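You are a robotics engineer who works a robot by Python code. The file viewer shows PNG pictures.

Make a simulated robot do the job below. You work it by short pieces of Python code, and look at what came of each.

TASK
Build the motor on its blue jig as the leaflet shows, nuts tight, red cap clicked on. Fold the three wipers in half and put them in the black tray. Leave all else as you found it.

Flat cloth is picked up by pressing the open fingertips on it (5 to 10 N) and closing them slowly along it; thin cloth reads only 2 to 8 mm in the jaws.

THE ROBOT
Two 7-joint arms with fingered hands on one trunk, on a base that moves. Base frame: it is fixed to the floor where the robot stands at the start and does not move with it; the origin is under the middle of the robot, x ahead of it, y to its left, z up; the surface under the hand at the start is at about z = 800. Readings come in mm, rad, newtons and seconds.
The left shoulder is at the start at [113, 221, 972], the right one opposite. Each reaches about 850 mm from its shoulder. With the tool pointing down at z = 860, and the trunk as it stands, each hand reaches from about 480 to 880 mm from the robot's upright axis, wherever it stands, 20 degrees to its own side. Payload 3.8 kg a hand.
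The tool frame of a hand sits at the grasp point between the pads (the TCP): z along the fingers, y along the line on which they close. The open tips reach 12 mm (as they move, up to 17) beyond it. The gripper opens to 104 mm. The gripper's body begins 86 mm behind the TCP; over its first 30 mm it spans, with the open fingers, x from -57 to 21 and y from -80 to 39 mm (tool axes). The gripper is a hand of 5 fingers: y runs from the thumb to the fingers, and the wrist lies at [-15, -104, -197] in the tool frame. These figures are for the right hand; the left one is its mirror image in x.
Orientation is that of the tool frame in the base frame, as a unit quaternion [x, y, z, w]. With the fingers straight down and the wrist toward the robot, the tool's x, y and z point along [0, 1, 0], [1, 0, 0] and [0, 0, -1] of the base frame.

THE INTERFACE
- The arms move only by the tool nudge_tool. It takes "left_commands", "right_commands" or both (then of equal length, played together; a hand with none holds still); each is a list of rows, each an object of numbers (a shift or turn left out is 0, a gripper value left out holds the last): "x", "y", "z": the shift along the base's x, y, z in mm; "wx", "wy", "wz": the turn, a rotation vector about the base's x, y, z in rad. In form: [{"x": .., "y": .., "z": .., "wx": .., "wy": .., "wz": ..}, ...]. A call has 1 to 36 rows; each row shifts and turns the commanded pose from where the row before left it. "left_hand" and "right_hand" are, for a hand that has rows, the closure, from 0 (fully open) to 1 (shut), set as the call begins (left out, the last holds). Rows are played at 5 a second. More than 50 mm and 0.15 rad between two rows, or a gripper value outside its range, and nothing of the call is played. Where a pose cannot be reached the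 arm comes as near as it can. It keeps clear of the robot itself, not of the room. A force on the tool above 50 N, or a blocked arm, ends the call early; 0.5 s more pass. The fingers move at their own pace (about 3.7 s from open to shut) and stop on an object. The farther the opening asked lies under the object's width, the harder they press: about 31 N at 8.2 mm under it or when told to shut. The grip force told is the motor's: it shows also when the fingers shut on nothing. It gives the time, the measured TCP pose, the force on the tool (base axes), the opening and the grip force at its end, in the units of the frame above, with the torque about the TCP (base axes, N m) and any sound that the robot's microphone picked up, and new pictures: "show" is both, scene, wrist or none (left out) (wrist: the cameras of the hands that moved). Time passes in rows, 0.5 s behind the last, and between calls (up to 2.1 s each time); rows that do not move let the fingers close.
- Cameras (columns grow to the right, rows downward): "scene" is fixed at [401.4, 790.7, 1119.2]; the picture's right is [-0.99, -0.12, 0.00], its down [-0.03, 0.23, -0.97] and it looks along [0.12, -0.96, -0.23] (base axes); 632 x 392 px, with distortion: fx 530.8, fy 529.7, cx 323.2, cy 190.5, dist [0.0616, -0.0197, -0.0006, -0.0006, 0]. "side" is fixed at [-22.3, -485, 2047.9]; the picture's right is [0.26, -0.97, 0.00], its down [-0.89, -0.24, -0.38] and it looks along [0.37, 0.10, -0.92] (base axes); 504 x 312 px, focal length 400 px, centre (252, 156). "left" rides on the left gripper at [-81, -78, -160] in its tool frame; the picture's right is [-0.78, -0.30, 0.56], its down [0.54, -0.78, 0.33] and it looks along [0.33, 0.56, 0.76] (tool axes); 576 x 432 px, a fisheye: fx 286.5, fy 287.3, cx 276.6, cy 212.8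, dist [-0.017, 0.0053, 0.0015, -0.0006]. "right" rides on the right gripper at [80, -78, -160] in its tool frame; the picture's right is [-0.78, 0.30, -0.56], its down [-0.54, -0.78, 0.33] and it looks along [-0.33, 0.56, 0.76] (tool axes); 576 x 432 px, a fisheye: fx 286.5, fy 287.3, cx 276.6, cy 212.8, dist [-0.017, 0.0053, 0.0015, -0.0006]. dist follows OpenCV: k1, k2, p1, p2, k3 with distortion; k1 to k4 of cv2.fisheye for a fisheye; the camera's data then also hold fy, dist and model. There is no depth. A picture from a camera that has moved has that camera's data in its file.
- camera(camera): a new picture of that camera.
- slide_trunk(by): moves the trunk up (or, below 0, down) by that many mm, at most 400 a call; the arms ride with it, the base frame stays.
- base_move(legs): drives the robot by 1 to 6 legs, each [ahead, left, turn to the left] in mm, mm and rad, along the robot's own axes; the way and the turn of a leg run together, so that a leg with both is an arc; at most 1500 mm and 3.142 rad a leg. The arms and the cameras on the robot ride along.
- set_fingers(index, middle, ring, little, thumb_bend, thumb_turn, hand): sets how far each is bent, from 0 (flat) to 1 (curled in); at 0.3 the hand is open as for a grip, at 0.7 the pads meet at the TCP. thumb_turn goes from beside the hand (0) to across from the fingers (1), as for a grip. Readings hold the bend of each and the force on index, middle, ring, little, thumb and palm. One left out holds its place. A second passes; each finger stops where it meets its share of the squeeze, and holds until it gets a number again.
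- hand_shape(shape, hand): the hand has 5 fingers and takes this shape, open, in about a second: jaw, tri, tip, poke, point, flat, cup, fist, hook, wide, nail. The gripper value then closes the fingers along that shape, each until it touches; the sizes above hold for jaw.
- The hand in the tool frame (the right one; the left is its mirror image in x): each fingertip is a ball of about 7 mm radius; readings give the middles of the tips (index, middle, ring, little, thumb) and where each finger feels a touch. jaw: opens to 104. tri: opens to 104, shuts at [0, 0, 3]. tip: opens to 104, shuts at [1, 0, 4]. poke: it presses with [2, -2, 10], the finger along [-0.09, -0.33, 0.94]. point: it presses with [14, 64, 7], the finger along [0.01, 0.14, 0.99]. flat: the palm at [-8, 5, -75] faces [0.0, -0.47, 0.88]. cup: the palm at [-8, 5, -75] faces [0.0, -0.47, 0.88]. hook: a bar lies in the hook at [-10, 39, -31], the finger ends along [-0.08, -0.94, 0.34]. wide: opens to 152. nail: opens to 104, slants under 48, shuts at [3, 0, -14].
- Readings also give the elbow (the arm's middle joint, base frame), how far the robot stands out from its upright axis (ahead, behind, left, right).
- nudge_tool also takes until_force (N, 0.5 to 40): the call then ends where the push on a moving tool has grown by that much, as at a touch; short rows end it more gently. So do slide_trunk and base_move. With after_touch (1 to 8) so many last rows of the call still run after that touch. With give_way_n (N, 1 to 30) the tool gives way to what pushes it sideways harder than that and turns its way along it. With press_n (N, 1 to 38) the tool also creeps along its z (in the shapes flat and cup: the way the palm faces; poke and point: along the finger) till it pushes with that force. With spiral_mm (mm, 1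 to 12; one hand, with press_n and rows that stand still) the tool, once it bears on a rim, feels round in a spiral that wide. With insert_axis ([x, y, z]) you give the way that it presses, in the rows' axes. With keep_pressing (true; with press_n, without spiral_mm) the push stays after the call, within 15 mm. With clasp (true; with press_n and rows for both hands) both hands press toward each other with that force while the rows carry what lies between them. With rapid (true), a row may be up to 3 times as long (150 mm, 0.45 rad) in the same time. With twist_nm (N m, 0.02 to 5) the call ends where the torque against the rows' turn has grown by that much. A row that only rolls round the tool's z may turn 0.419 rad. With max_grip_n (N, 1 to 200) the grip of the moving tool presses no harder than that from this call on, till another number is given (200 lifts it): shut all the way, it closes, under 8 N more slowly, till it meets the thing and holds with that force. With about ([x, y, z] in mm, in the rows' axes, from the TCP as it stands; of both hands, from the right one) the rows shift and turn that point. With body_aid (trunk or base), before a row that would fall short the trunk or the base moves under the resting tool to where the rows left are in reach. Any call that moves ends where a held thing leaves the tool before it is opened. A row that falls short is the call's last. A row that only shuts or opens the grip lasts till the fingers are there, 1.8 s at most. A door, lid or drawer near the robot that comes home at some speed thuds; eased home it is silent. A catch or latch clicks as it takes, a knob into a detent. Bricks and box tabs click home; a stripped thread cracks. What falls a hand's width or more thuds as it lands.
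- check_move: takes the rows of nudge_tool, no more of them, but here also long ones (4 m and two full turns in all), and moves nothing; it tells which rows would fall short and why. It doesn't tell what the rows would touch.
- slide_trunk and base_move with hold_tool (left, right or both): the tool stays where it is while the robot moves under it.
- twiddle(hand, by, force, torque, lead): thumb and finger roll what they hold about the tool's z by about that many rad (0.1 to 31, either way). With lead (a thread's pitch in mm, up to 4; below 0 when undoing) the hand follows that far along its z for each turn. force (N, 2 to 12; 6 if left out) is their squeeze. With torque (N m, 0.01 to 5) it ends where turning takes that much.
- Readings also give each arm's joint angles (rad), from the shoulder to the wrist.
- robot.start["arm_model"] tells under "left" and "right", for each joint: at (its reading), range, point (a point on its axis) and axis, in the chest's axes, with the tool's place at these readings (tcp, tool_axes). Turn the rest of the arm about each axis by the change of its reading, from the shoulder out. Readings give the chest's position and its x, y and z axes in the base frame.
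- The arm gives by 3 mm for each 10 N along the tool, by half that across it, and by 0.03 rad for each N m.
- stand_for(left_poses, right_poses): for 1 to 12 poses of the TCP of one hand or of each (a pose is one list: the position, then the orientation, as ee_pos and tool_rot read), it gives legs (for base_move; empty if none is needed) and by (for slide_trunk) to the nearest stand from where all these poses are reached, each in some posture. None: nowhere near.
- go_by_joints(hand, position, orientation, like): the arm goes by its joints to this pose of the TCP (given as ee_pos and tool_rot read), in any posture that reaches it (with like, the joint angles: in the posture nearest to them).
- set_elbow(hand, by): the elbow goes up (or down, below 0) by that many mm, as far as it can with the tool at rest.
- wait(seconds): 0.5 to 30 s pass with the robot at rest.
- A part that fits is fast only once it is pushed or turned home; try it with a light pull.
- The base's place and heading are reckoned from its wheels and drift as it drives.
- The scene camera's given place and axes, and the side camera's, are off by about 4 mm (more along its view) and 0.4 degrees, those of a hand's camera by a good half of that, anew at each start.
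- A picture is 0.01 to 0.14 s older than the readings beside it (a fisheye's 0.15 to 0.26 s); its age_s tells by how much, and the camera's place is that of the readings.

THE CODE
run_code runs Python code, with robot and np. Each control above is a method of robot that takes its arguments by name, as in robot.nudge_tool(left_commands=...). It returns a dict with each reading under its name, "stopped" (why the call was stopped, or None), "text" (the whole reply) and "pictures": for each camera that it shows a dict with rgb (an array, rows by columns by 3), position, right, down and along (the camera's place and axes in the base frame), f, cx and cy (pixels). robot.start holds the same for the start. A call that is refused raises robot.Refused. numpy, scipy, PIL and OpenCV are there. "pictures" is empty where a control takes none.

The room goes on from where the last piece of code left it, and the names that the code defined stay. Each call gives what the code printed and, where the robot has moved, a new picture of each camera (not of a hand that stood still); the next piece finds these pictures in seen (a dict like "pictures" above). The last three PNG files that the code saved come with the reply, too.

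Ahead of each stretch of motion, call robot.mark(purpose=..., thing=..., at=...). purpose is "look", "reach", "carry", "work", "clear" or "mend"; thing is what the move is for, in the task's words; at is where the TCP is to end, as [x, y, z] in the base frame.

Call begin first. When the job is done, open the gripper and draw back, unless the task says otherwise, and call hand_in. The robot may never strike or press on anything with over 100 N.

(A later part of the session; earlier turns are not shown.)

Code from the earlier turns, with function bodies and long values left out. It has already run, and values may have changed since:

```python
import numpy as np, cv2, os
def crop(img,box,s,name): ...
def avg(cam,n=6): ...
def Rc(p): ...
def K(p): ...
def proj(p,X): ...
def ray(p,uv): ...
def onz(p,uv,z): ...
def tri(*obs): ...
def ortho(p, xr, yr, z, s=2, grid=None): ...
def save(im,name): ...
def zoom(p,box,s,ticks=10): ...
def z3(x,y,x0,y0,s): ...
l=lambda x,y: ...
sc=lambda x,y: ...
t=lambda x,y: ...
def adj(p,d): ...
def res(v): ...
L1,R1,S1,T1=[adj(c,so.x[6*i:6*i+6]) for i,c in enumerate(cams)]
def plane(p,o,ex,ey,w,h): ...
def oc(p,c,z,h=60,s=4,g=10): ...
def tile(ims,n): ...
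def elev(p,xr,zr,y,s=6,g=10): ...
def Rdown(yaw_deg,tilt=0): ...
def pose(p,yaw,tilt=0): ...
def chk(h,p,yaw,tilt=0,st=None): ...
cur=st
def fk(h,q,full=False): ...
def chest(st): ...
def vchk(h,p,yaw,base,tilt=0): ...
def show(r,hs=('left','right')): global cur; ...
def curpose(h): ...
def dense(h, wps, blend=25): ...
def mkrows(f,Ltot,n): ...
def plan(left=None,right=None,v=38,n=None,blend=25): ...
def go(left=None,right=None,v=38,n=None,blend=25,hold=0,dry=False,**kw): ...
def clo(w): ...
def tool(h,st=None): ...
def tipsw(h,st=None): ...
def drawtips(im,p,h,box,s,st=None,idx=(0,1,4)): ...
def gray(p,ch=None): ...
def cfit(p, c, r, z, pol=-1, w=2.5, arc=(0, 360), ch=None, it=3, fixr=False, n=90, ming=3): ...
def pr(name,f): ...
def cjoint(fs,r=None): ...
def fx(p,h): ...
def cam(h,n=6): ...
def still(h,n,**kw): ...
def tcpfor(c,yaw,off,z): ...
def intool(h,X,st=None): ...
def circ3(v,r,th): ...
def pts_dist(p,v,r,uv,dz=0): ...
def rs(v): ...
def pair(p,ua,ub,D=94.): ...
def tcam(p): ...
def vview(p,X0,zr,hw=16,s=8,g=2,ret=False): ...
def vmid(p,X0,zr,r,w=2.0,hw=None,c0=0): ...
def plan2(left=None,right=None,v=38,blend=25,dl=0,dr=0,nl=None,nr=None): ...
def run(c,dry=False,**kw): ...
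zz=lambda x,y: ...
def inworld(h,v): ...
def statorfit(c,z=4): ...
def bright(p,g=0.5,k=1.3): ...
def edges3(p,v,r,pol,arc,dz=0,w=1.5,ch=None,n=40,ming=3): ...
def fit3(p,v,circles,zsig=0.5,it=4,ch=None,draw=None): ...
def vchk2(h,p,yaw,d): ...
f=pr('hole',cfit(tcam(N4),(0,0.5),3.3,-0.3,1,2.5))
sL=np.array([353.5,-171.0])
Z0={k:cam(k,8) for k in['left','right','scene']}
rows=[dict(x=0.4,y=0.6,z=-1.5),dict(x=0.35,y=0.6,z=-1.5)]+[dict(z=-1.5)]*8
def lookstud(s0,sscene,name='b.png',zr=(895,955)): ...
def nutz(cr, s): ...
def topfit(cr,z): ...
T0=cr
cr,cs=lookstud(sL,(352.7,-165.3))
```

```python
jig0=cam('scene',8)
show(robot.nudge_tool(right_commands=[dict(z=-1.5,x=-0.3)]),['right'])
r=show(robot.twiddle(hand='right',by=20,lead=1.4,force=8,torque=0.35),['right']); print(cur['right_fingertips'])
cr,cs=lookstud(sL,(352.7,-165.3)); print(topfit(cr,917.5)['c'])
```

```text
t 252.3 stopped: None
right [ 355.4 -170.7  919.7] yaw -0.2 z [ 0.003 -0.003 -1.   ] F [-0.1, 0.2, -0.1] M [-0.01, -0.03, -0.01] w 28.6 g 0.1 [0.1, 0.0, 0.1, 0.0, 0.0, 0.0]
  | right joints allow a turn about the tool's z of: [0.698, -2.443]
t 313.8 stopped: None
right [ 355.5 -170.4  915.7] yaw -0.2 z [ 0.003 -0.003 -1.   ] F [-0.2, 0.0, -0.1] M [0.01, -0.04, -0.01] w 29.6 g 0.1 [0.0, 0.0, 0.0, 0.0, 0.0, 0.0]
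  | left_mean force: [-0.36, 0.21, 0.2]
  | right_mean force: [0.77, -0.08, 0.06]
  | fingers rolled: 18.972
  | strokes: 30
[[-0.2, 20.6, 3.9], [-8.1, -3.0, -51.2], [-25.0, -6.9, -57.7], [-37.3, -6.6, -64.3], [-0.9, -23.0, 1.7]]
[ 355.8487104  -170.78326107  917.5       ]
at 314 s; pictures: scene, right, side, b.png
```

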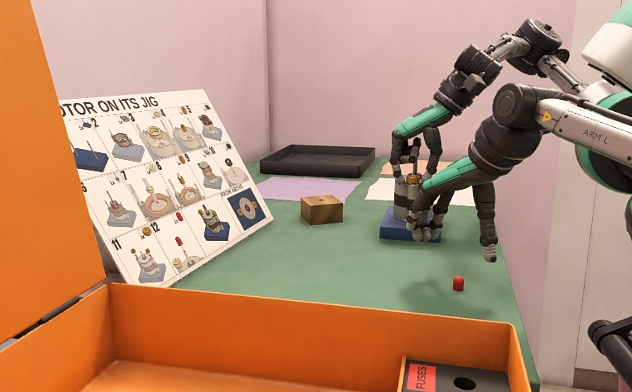

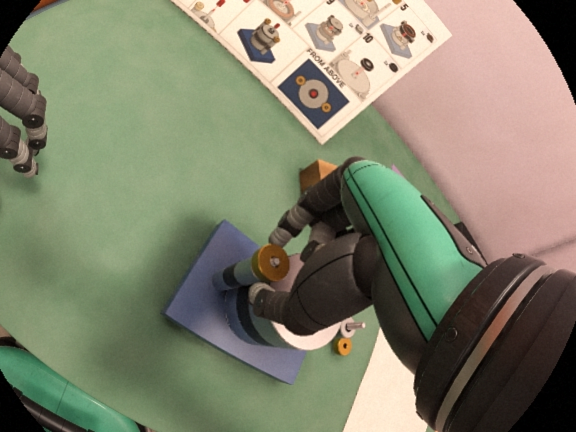

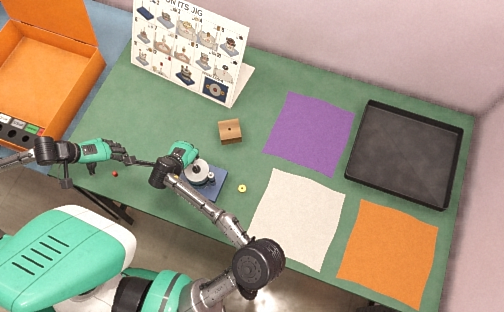

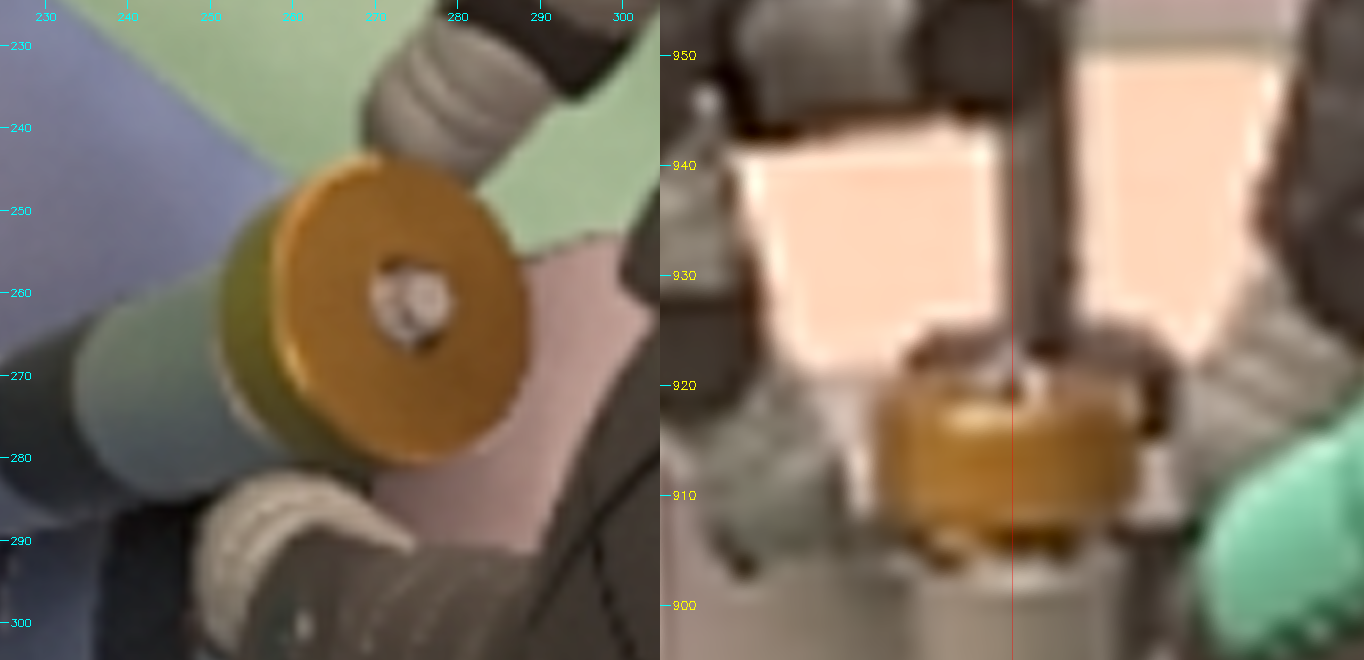

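```python
print(r['text'])
def lookzoom(c,h=20,z=919):
    return oc(bright(c,.8,1.1),tool('right')[0],z,h,14,5)
c2=cam('right',12); cs=dict(S1,rgb=avg('scene',24)['rgb'])
save(np.hstack([vview(bright(c2,.8,1.05),(355.2,-169.8),(885,935),18,14),vview(bright(cs,.8,1.05),(352.7,-165.3),(885,935),22,14),vview(bright(dict(S1,rgb=Z0['scene']['rgb']),.8,1.05),(352.7,-165.3),(890,940),18,14)]),'a.png')
```

```text
clock: 313.8
left_ee_pos: [293.2, 65.1, 872.0]
left_tool_rot: [0.939, 0.343, 0.001, -0.001]
left_force: [-0.4, 0.1, 0.0]
left_mean force: [-0.36, 0.21, 0.2]
left_moment: [-0.03, -0.07, 0.03]
left_width: 92.5
left_finger_force: 0.2
left_shape: jaw
left_bend: [0.34, 0.35, 0.35, 0.35, 0.34, 0.98]
left_finger forces: [0.0, 0.1, 0.1, 0.1, 0.0, 0.0]
left_fingertips: [[-5.5, 52.9, 4.3], [11.4, 52.9, 3.8], [27.0, 54.3, 0.7], [42.8, 52.5, -16.9], [0.0, -55.9, 2.7]]
left_joint angles: [2.122, 1.267, -1.415, 2.3, 1.7, -1.143, 0.208]
left_elbow: [56.9, 420.0, 996.1]
right_ee_pos: [355.5, -170.4, 915.7]
right_tool_rot: [0.708, 0.706, 0.0, 0.002]
right_force: [-0.2, 0.0, -0.1]
right_mean force: [0.77, -0.08, 0.06]
right_moment: [0.01, -0.04, -0.01]
right_width: 29.6
right_finger_force: 0.1
right_shape: tip
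right_bend: [0.59, 0.95, 0.97, 0.98, 0.56, 1.0]
right_finger forces: [0.0, 0.0, 0.0, 0.0, 0.0, 0.0]
right_fingertips: [[-0.2, 20.6, 3.9], [-8.1, -3.0, -51.2], [-25.0, -6.9, -57.7], [-37.3, -6.6, -64.3], [-0.9, -23.0, 1.7]]
right_joint angles: [-0.257, 2.398, 1.04, 2.126, 1.583, -1.185, 1.323]
right_elbow: [92.1, -470.9, 1150.0]
trunk travel left (down, up): [-76.0, 380.0]
robot x, y, heading: [-166.6, -70.0, -0.005]
stands out: [570.0, 350.0, 560.0, 470.0]
chest position: [-93.3, -70.9, 985.6]
chest axes: [[0.9305, -0.0009, -0.3662], [0.001, 1.0, -0.0001], [0.3662, -0.0003, 0.9305]]
fingers rolled: 18.972
strokes: 30
at 314 s; pictures: a.png
```

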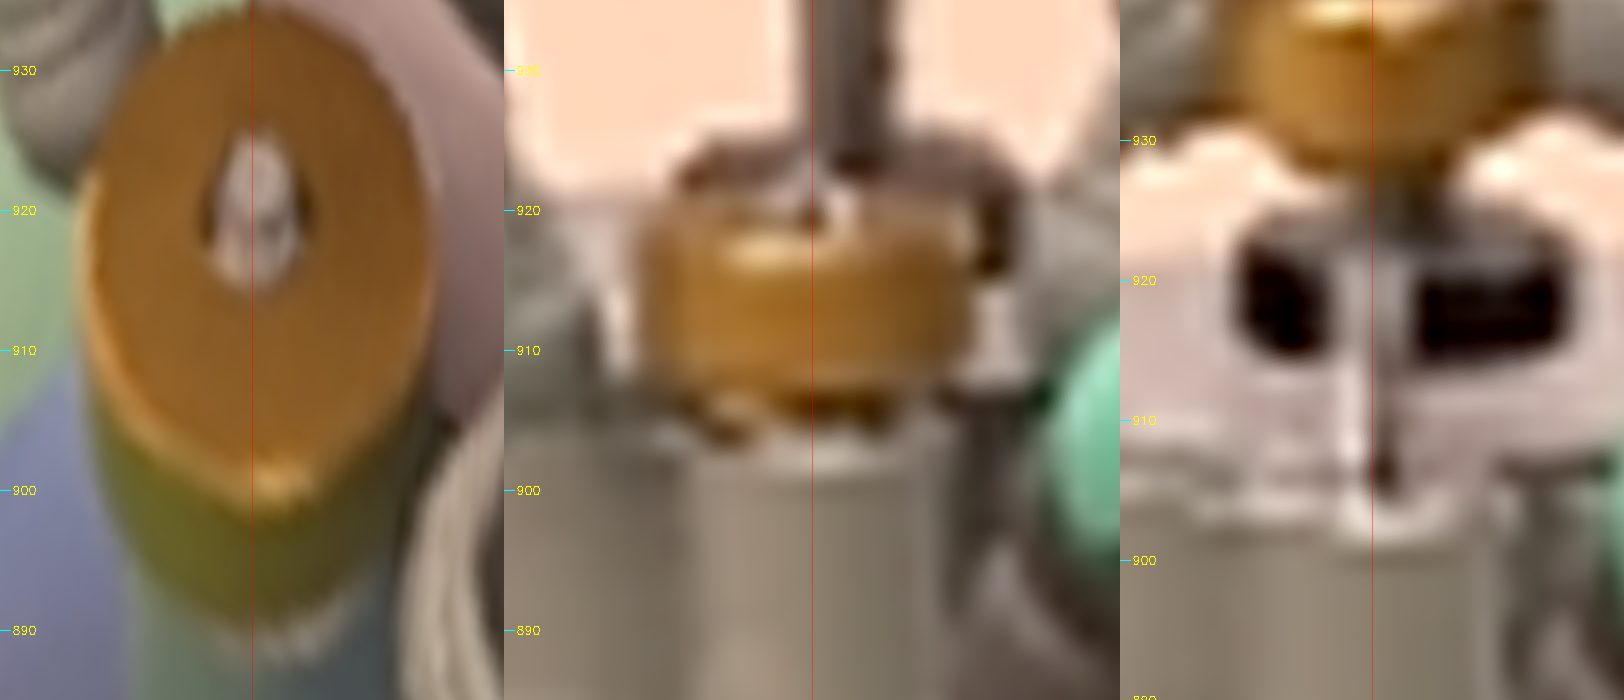

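```python
r=show(robot.twiddle(hand='right',by=16,lead=0.6,force=8,torque=0.35),['right']); print(cur['right_fingertips'])
c2=cam('right',12); cs=dict(S1,rgb=avg('scene',16)['rgb'])
save(np.hstack([vview(bright(c2,.8,1.05),(355.2,-169.8),(885,935),18,14),vview(bright(cs,.8,1.05),(352.7,-165.3),(885,935),22,14)]),'a.png')
```

```text
t 374.8 stopped: None
right [ 363.2 -169.   920. ] yaw -20.6 z [ 0.006  0.019 -1.   ] F [-0.1, 0.3, -0.1] M [-0.05, -0.02, -0.03] w 51.4 g 0.1 [0.0, 0.0, 0.0, 0.0, 0.0, 0.1]
  | left_mean force: [-0.43, 0.2, 0.15]
  | right_mean force: [-0.12, 0.26, -0.14]
  | fingers rolled: 7.278
  | strokes: 8
[[-0.2, 32.2, 4.4], [-9.3, -3.3, -46.6], [-25.3, -6.9, -56.2], [-37.0, -8.1, -63.3], [-0.6, -34.9, 3.4]]
at 375 s; pictures: scene, right, side, a.png
```

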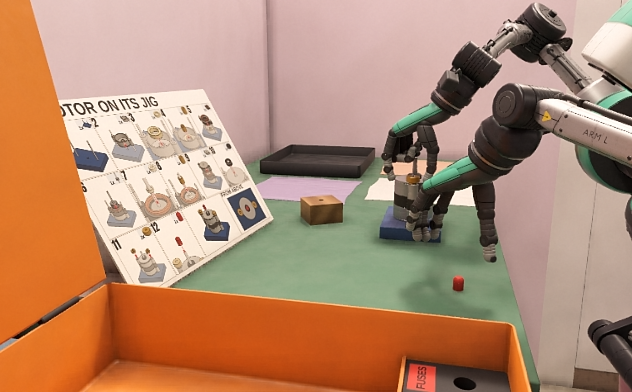

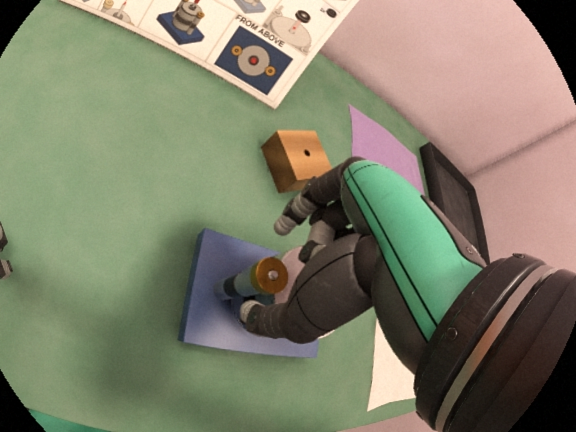

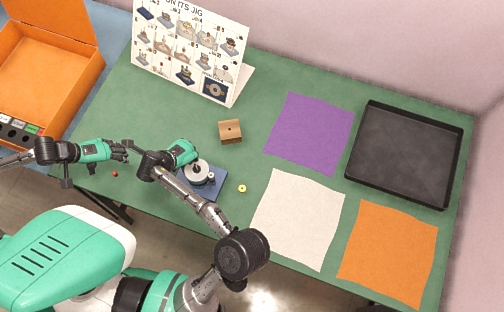

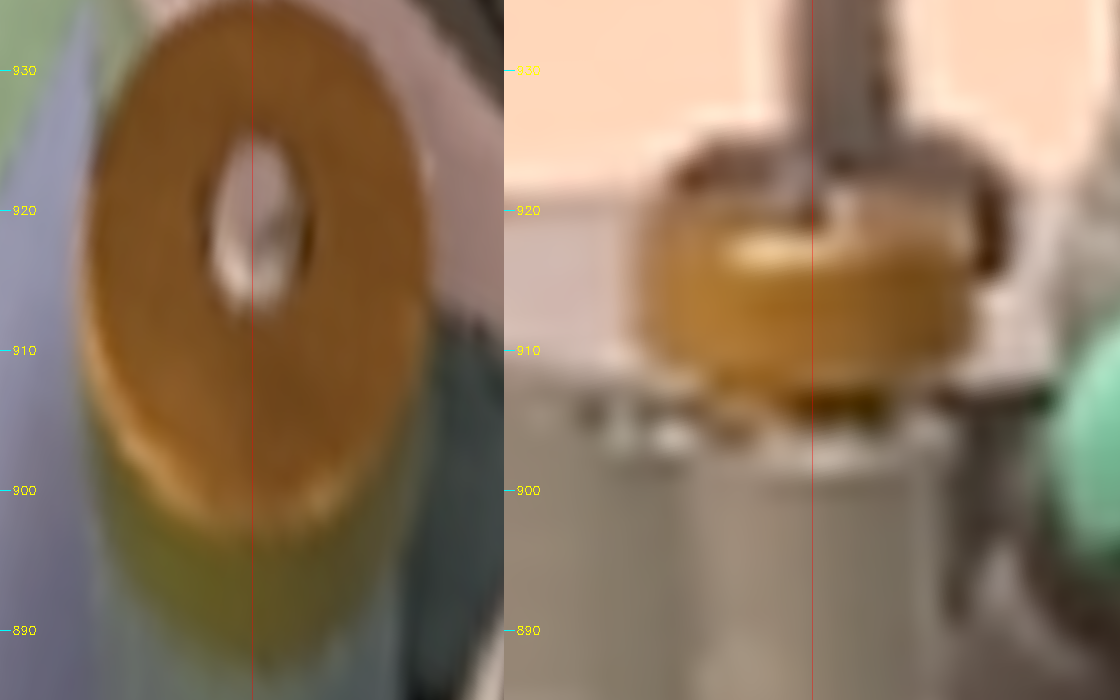

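```python
print(r['text']); print({k:v for k,v in r.items() if k not in robot.start})
a=dict(S1,rgb=jig0['rgb'])
save(np.hstack([zoom(a,(370,160,450,250),7),zoom(cs,(370,160,450,250),7)]),'a.png')
```

```text
clock: 374.8
left_ee_pos: [293.2, 65.0, 871.9]
left_tool_rot: [0.94, 0.342, 0.001, -0.001]
left_force: [-0.4, 0.3, 0.2]
left_mean force: [-0.43, 0.2, 0.15]
left_moment: [-0.04, -0.04, 0.03]
left_width: 92.5
left_finger_force: 0.0
left_shape: jaw
left_bend: [0.34, 0.35, 0.35, 0.35, 0.34, 0.98]
left_finger forces: [0.0, 0.0, 0.0, 0.1, 0.1, 0.1]
left_fingertips: [[-5.5, 52.9, 4.3], [11.4, 52.9, 3.8], [27.0, 54.3, 0.7], [42.8, 52.5, -16.9], [0.0, -55.9, 2.7]]
left_joint angles: [2.121, 1.267, -1.417, 2.3, 1.698, -1.141, 0.208]
left_elbow: [56.9, 420.0, 996.1]
right_ee_pos: [363.2, -169.0, 920.0]
right_tool_rot: [0.822, 0.569, 0.008, -0.006]
right_force: [-0.1, 0.3, -0.1]
right_mean force: [-0.12, 0.26, -0.14]
right_moment: [-0.05, -0.02, -0.03]
right_width: 51.4
right_finger_force: 0.1
right_shape: tip
right_bend: [0.5, 0.93, 0.95, 0.97, 0.5, 1.0]
right_finger forces: [0.0, 0.0, 0.0, 0.0, 0.0, 0.1]
right_fingertips: [[-0.2, 32.2, 4.4], [-9.3, -3.3, -46.6], [-25.3, -6.9, -56.2], [-37.0, -8.1, -63.3], [-0.6, -34.9, 3.4]]
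right_joint angles: [-0.213, 2.56, 0.998, 2.046, 1.648, -1.307, 1.665]
right_elbow: [99.0, -432.0, 1177.0]
trunk travel left (down, up): [-77.0, 380.0]
robot x, y, heading: [-166.5, -70.0, -0.005]
stands out: [580.0, 350.0, 560.0, 430.0]
chest position: [-93.5, -71.0, 986.1]
chest axes: [[0.9308, -0.001, -0.3655], [0.001, 1.0, -0.0001], [0.3655, -0.0003, 0.9308]]
fingers rolled: 7.278
strokes: 8
{'left_mean force': [-0.43, 0.2, 0.15], 'right_mean force': [-0.12, 0.26, -0.14], 'fingers rolled': 7.278, 'strokes': 8}
at 375 s; pictures: a.png
```

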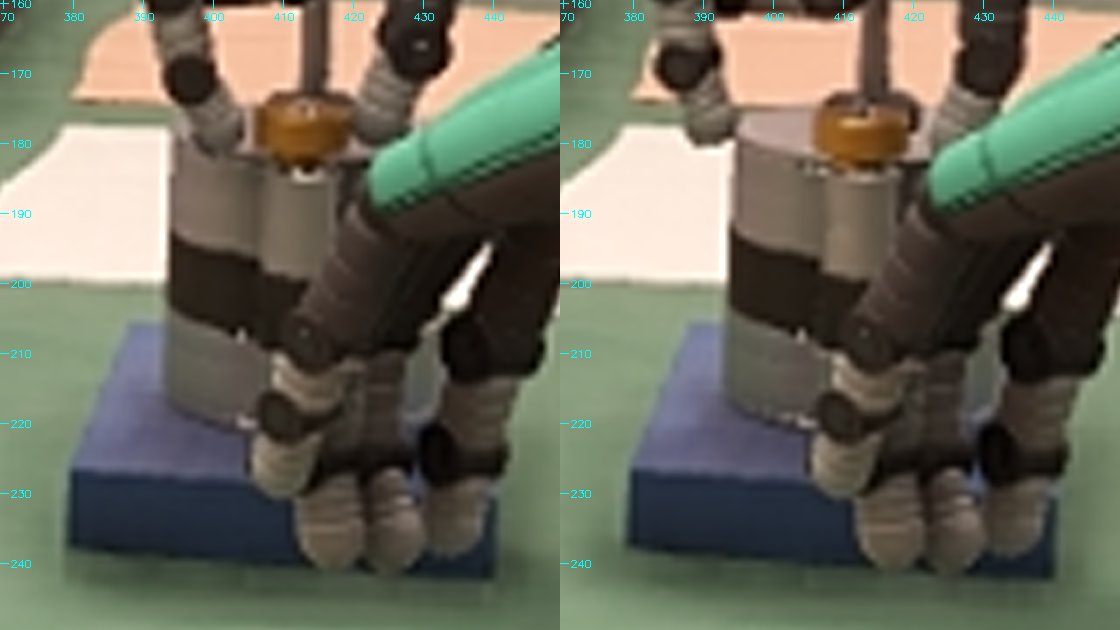

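```python
robot.mark(purpose='work',thing='first nut of the motor',at=[355,-170,918])
p=tcpfor((354.8,-170.2),35,(0.3,-1),918.3)
go(right=[((357,-169.5,921),5),(p,35)],n=9,right_hand=clo(38))
cr=cam('right',8); f=pr('nut',cfit(cr,(354.8,-170.2),12.5,918.7,-1,3.5,ch=(1,0,-1),arc=(-130,130))); print(intool('right',f['c']),cur['right_joint angles'],cur['right_fingertips'])
save(zoom(bright(cr,.8,1.05),(225,215,315,305),8),'a.png')
```

```text
Traceback (most recent call last):
  File "code100", line 4, in <module>
    go(right=[((357,-169.5,921),5),(p,35)],n=9,right_hand=clo(38))
    ~~^^^^^^^^^^^^^^^^^^^^^^^^^^^^^^^^^^^^^^^^^^^^^^^^^^^^^^^^^^^^
  File "code9", line 37, in go
    return show(robot.nudge_tool(**c,**kw),[k.split('_')[0] for k in c])
                ~~~~~~~~~~~~~~~~^^^^^^^^^^
Refused: row 4 steps farther than a row can; nothing moved
at 375 s; pictures: scene, side
```

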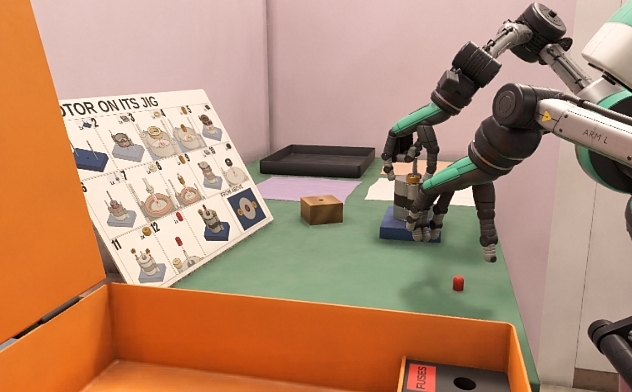

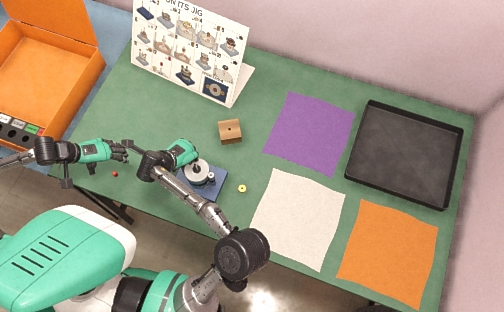

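```python
print(robot.check_move(right_commands=[{'x':0.01}])['text']); print(tipsw('right').round(0))
```

```text
every row is in reach
right fingertips at the last pose, as now bent (base frame): [[393.0, -180.0, 916.0], [357.0, -177.0, 967.0], [348.0, -191.0, 975.0], [342.0, -202.0, 982.0], [332.0, -157.0, 917.0]]
[[ 393. -180.  916.]
 [ 357. -177.  966.]
 [ 347. -191.  976.]
 [ 342. -202.  983.]
 [ 330. -157.  917.]]
at 375 s; pictures: scene, side
```

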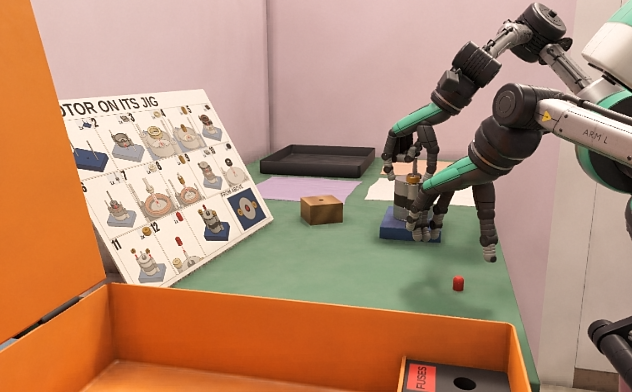

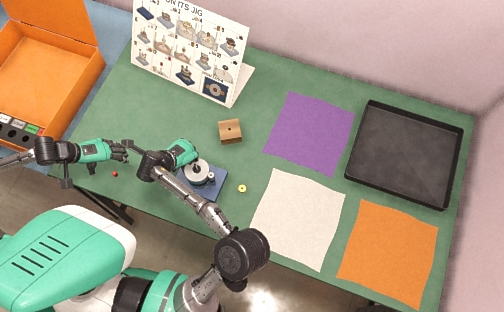

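```python
go(right=[((357,-169.5,921),0),(p,35)],n=11,right_hand=clo(40))
cr=cam('right',8); f=pr('nut',cfit(cr,(354.8,-170.2),12.5,918.7,-1,3.5,ch=(1,0,-1),arc=(-130,130))); print(intool('right',f['c']),cur['right_joint angles'],cur['right_fingertips'])
save(zoom(bright(cr,.8,1.05),(225,215,315,305),8),'a.png')
```

```text
t 377.3 stopped: None
right [ 356.6 -170.1  918.6] yaw 35.0 z [-0.    -0.004 -1.   ] F [-0.4, 0.0, 0.0] M [0.0, -0.05, -0.02] w 41.0 g 0.1 [0.0, 0.1, 0.1, 0.0, 0.0, 0.1]
  | right joints allow a turn about the tool's z of: [1.222, -1.745]
nut (array([ 354.63, -170.98,  918.7 ]), 'r 12.63 rms 0.14 n 86')
[ 0.4  -2.12 -0.1 ] [-0.435, 2.204, 1.18, 2.066, 1.758, -1.012, 0.52] [[-0.7, 26.7, 3.9], [-8.1, -1.9, -47.8], [-24.6, -6.2, -55.2], [-36.2, -8.6, -61.5], [-0.4, -27.9, 2.5]]
at 377 s; pictures: scene, right, side, a.png
```

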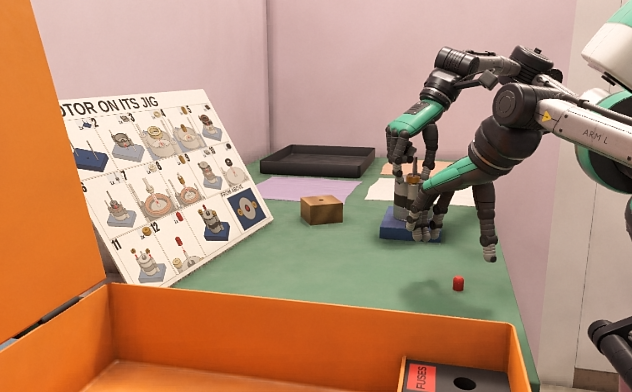

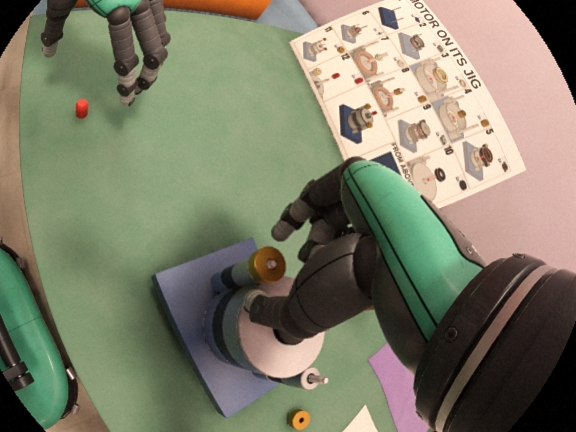

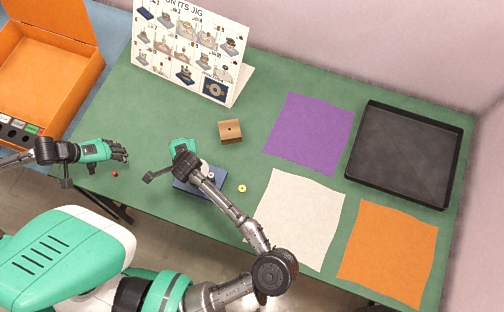

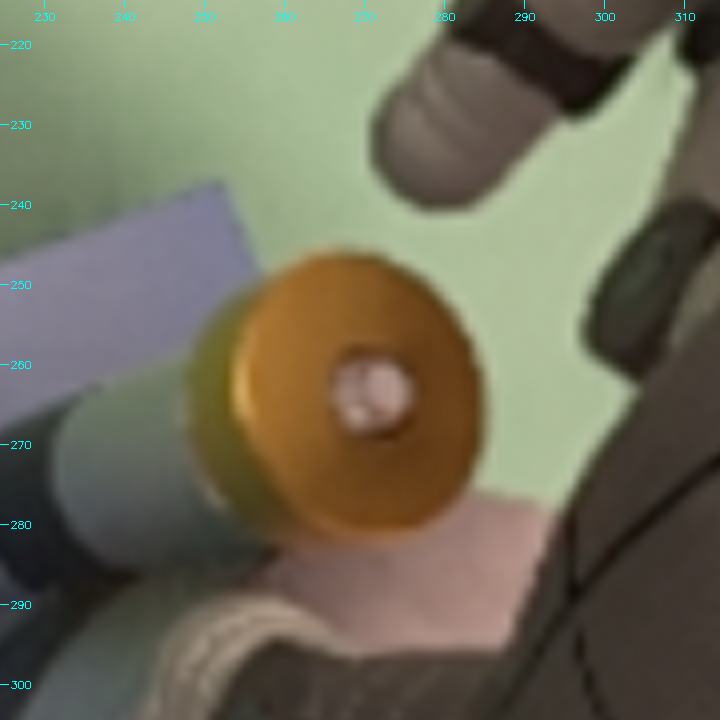

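```python
_,Rm=tool('right'); d=Rm@[0.4,-1.3,0]
show(robot.nudge_tool(right_commands=[dict(x=d[0],y=d[1],z=-0.4)]+[{'x':0}]*4,right_hand=1,max_grip_n=24),['right']); print(cur['right_fingertips'])
c0=cam('right',6)
ab=(tool('right')[1]@[0,-0.8,0]).tolist()
show(robot.nudge_tool(right_commands=[dict(wz=-0.07)]*6,twist_nm=0.4,about=ab),['right']); print(cur['right_fingertips'])
c1=cam('right',6)
save(np.hstack([zoom(bright(c,.8,1.05),(235,225,305,305),9) for c in(c0,c1)]),'a.png')
```

```text
t 378.7 stopped: None
right [ 354.8 -170.5  918.2] yaw 34.8 z [-0.002 -0.004 -1.   ] F [1.5, 1.2, 0.0] M [-0.02, -0.04, -0.03] w 20.9 g 24.2 [6.0, 0.0, 0.0, 0.0, 4.2, 0.1]
  | left_mean force: [-0.41, 0.19, 0.17]
  | right_mean force: [0.04, 0.29, 0.08]
  | right_touch: [[0.7, 13.3, 3.4], -, -, -, [0.2, -12.2, 3.4]]
  | right joints allow a turn about the tool's z of: [1.222, -1.745]
[[-0.2, 18.0, 3.8], [-8.1, -1.9, -47.8], [-24.6, -6.2, -55.2], [-36.2, -8.6, -61.5], [0.8, -18.7, 2.0]]
t 380.3 stopped: None
right [ 355.3 -169.4  918.3] yaw 11.4 z [ 0.007  0.005 -1.   ] F [-0.2, 3.6, 0.9] M [0.02, -0.05, 0.13] w 16.9 g 24.3 [24.5, 0.1, 0.0, 0.0, 23.1, 0.0]
  | right_touch: [[1.0, 11.8, 3.5], -, -, -, [-2.0, -12.2, 2.5]]
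  | right joints allow a turn about the tool's z of: [0.873, -2.094]
[[1.5, 15.3, 3.1], [-8.1, -2.1, -59.6], [-24.8, -3.9, -65.6], [-36.9, -6.2, -69.6], [-2.6, -17.0, 2.6]]
at 380 s; pictures: scene, right, side, a.png
```

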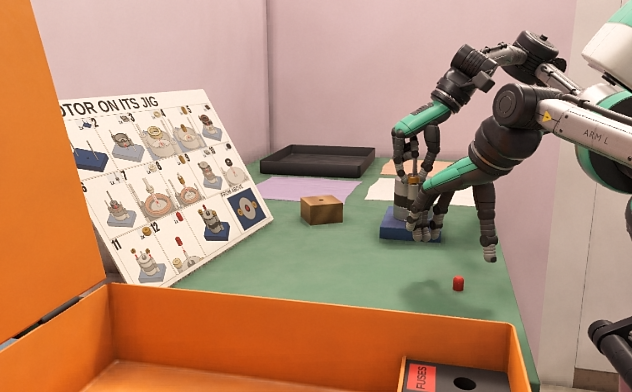

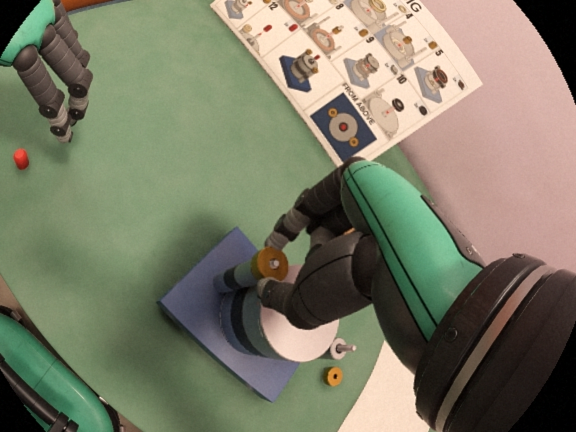

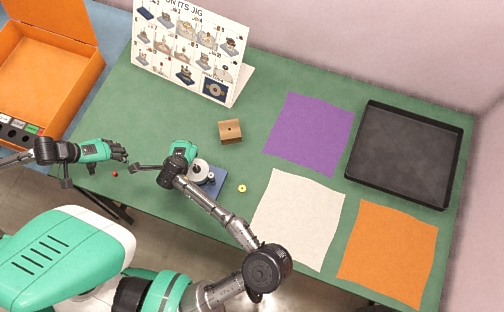

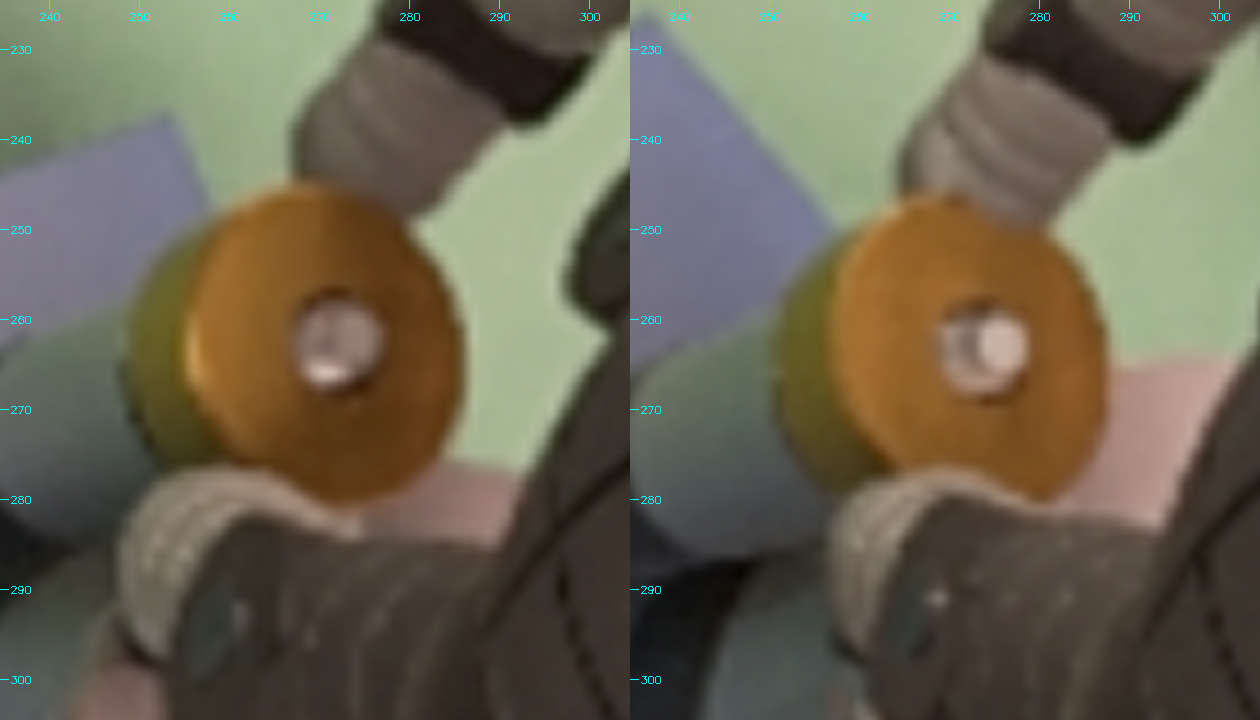

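```python
show(robot.nudge_tool(right_commands=[dict(wz=-0.06)]*5+[{'x':0}]*2,twist_nm=0.25,about=ab),['right']); print(cur['right_fingertips'])
```

```text
t 382.2 stopped: None
right [ 355.4 -171.3  918.8] yaw -5.8 z [ 0.001  0.001 -1.   ] F [2.1, 0.3, 1.4] M [-0.01, -0.07, 0.25] w 17.2 g 23.8 [26.1, 0.0, 0.1, 0.0, 23.8, 0.0]
  | left_mean force: [-0.38, 0.17, 0.12]
  | right_mean force: [2.03, 1.6, 1.21]
  | right_touch: [[1.5, 11.1, 3.7], -, -, -, [1.5, -12.3, 2.2]]
  | right joints allow a turn about the tool's z of: [0.524, -2.443]
[[1.9, 15.5, 3.8], [-8.1, -2.1, -59.6], [-24.8, -3.9, -65.6], [-36.9, -6.2, -69.6], [0.4, -16.9, 2.0]]
at 382 s; pictures: scene, right, side
```

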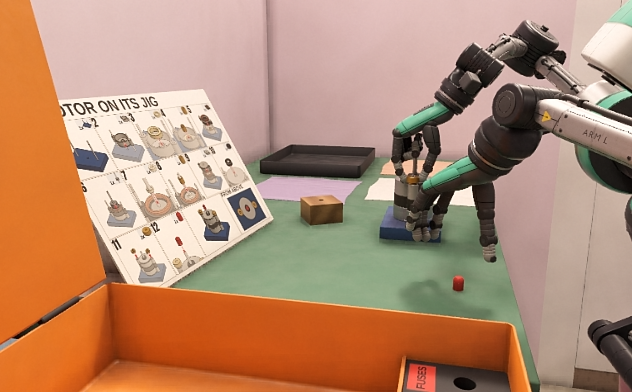

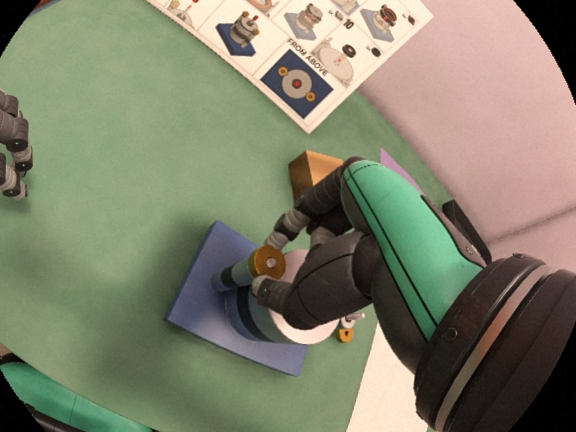

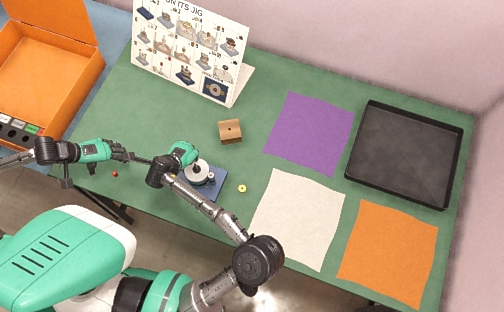

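```python
c2=cam('right',6)
show(robot.nudge_tool(right_commands=[dict(wz=-0.05)]*4+[{'x':0}]*2,twist_nm=0.15,about=ab),['right']); print(cur['right_fingertips'])
c3=cam('right',6)
show(robot.wait(seconds=1.0),['right'])
save(np.hstack([zoom(bright(c,.8,1.05),(235,225,305,305),6) for c in(c0,c1,c2,c3)]),'a.png')
```

```text
t 383.5 stopped: None
right [ 355.3 -170.8  918.7] yaw -16.8 z [ 0.003 -0.    -1.   ] F [0.2, 0.3, 1.5] M [0.0, -0.07, 0.29] w 17.2 g 24.3 [25.3, 0.0, 0.0, 0.0, 24.7, 0.1]
  | left_mean force: [-0.37, 0.11, 0.07]
  | right_mean force: [0.37, 0.05, 1.1]
  | right_touch: [[1.4, 13.0, 4.0], -, -, -, [1.0, -13.3, 1.7]]
  | right joints allow a turn about the tool's z of: [0.349, -2.618]
[[2.2, 14.8, 4.0], [-8.1, -2.1, -59.6], [-24.8, -3.9, -65.6], [-36.9, -6.2, -69.6], [0.4, -16.9, 2.0]]
t 384.5 stopped: None
right [ 362.3 -171.5  918.1] yaw -17.6 z [ 0.009  0.001 -1.   ] F [17.1, 0.9, -0.6] M [-0.02, -0.15, 0.0] w 9.7 g 24.0 [27.5, 0.1, 0.0, 0.1, 0.0, 0.0]
  | left_mean force: [-0.48, 0.15, 0.1]
  | right_mean force: [10.38, 1.34, -0.2]
  | right_touch: [[2.9, 6.5, 1.5], -, -, -, -]
at 385 s; pictures: scene, right, side, a.png
```

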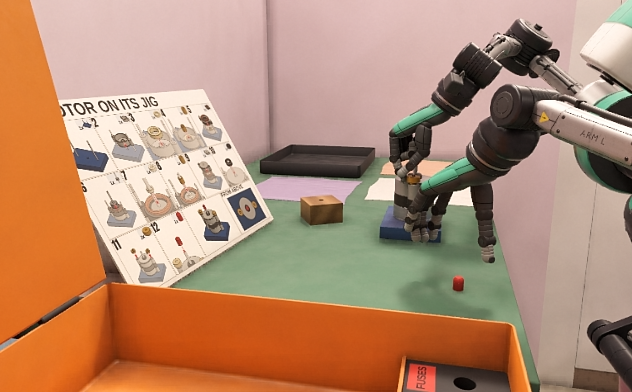

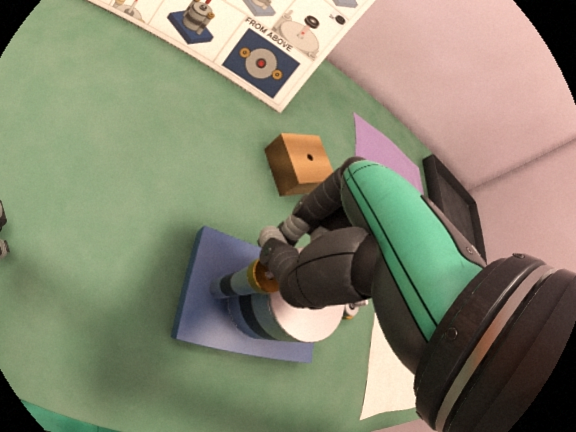

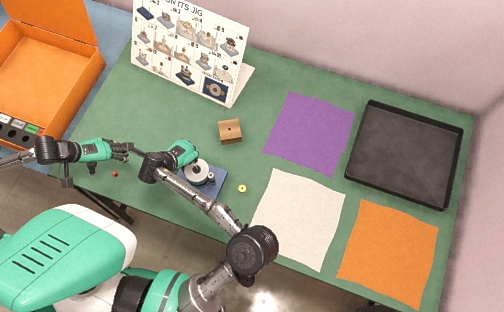

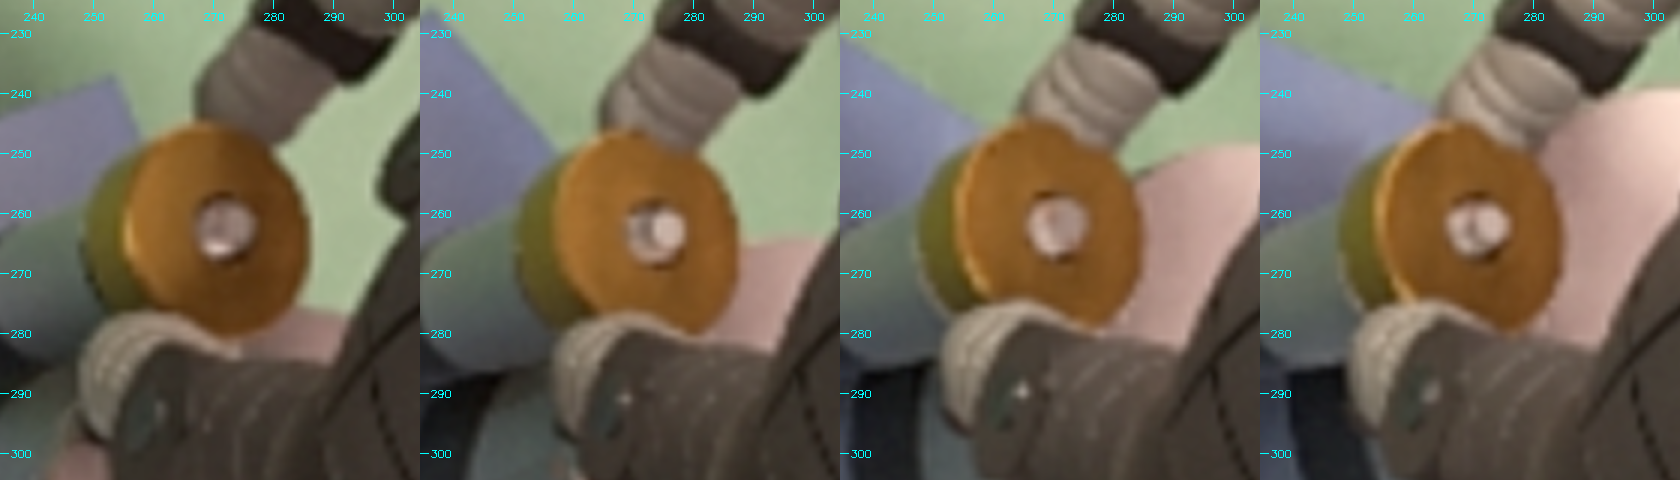

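```python
robot.mark(purpose='clear',thing='first nut of the motor',at=[355,-171,930])
show(robot.nudge_tool(right_commands=[dict(z=1),dict(z=2),dict(z=3),dict(z=3),dict(z=3)],right_hand=clo(37),max_grip_n=7),['right']); print(cur['right_fingertips'])
cr=cam('right',8); cs=dict(S1,rgb=avg('scene',12)['rgb'])
save(np.hstack([zoom(a,(370,160,450,250),7),zoom(cs,(370,160,450,250),7),zoom(cr,(215,225,305,315),7)]),'a.png')
```

```text
t 386.5 stopped: None
right [ 354.6 -171.1  930.2] yaw -17.4 z [ 0.001 -0.002 -1.   ] F [-0.4, 0.1, -0.1] M [-0.01, -0.07, -0.01] w 40.4 g 0.1 [0.0, 0.0, 0.0, 0.1, 0.0, 0.0]
  | right joints allow a turn about the tool's z of: [0.349, -2.618]
[[0.2, 26.6, 3.8], [-9.2, -4.1, -47.3], [-25.2, -6.1, -56.6], [-36.4, -8.2, -62.1], [-1.0, -26.3, 3.2]]
at 387 s; pictures: scene, right, side, a.png
```

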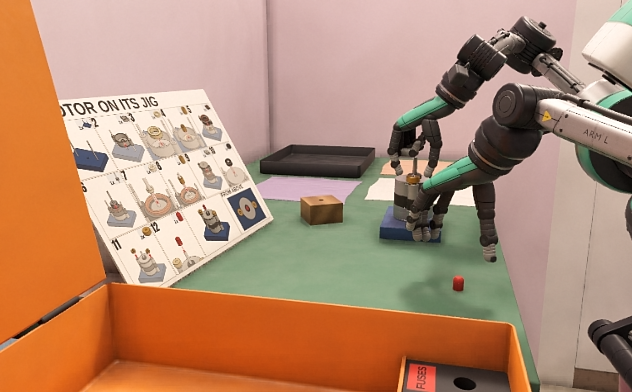

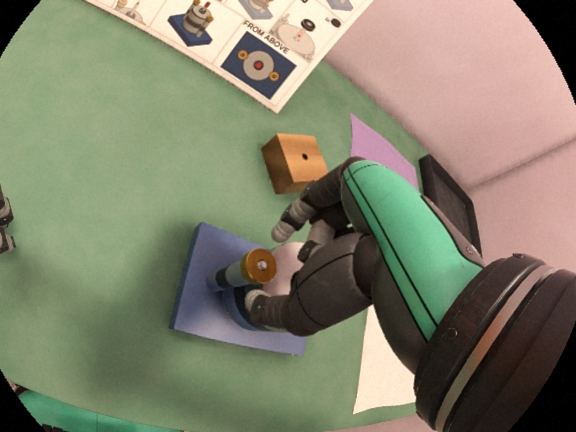

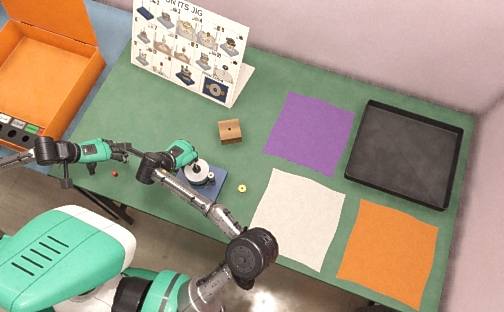

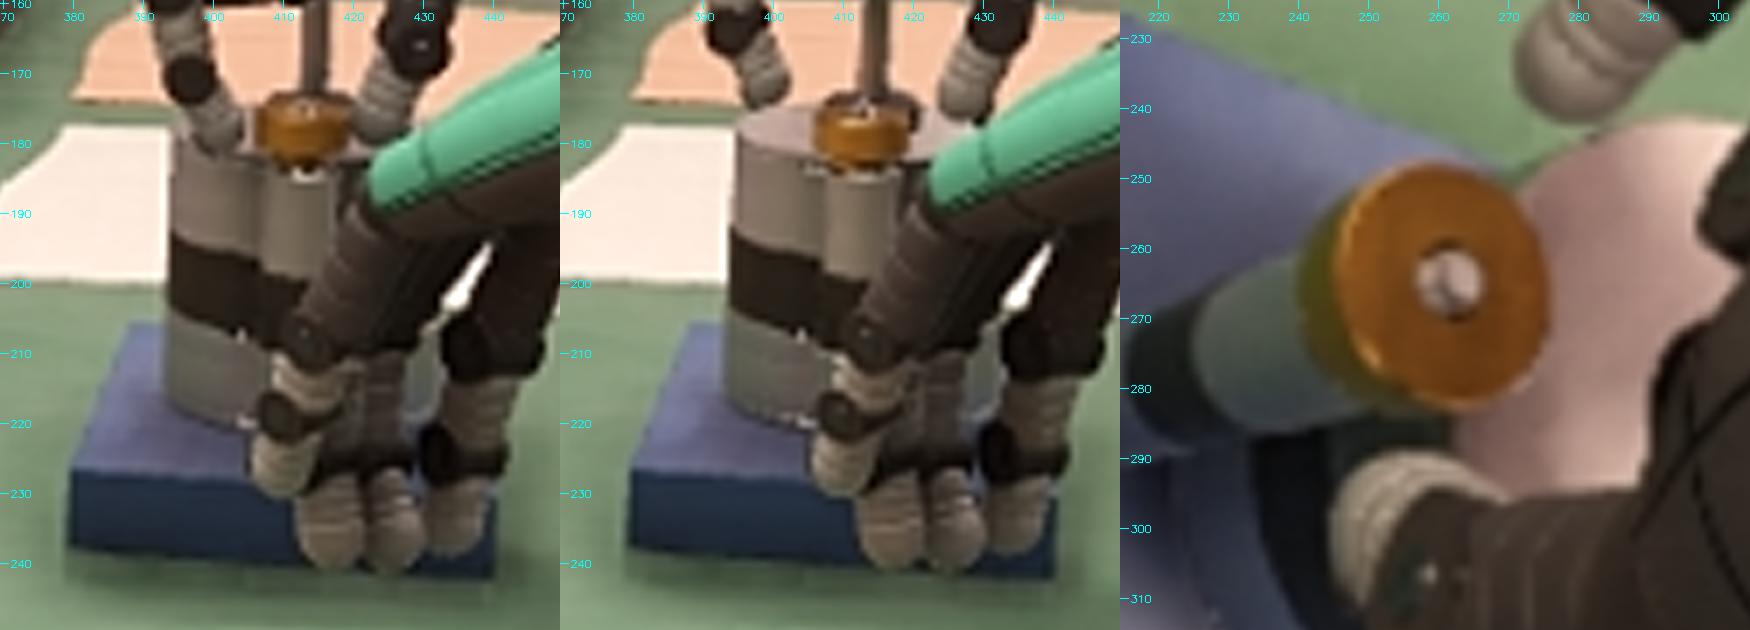

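```python
show(cur)
```

```text
t 386.5 stopped: None
left [292.8  65.1 871.9] yaw -50.0 z [ 0.001  0.003 -1.   ] F [-0.4, 0.2, 0.1] M [-0.04, -0.07, 0.03] w 92.5 g 0.0 [0.0, 0.1, 0.1, 0.0, 0.0, 0.0]
right [ 354.6 -171.1  930.2] yaw -17.4 z [ 0.001 -0.002 -1.   ] F [-0.4, 0.1, -0.1] M [-0.01, -0.07, -0.01] w 40.4 g 0.1 [0.0, 0.0, 0.0, 0.1, 0.0, 0.0]
  | right joints allow a turn about the tool's z of: [0.349, -2.618]
at 387 s; pictures: none, as the robot has not moved
```

```python
cs=dict(S1,rgb=avg('scene',8)['rgb']); ct=dict(T1,rgb=avg('side',8)['rgb']); cr=cam('right',6); cl=cam('left',6)
save(np.hstack([cr['rgb'],cl['rgb']]),'a.png')
save(cv2.resize(cs['rgb'],None,fx=2.5,fy=2.5,interpolation=cv2.INTER_CUBIC),'b.png')
save(cv2.resize(ct['rgb'],None,fx=3,fy=3,interpolation=cv2.INTER_CUBIC),'c.png')
print(cur['right_joints'] if 'right_joints' in cur else [k for k in cur])
```

```text
['stopped', 'text', 'clock', 'left_ee_pos', 'left_tool_rot', 'left_force', 'left_moment', 'left_width', 'left_finger_force', 'left_shape', 'left_bend', 'left_finger forces', 'left_fingertips', 'left_joint angles', 'left_elbow', 'right_ee_pos', 'right_tool_rot', 'right_force', 'right_moment', 'right_width', 'right_finger_force', 'right_shape', 'right_bend', 'right_finger forces', 'right_fingertips', 'right_joint angles', 'right_elbow', "right joints allow a turn about the tool's z of", 'trunk travel left (down, up)', 'robot x, y, heading', 'stands out', 'chest position', 'chest axes', 'pictures']
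at 387 s; pictures: a.png, b.png, c.png
```

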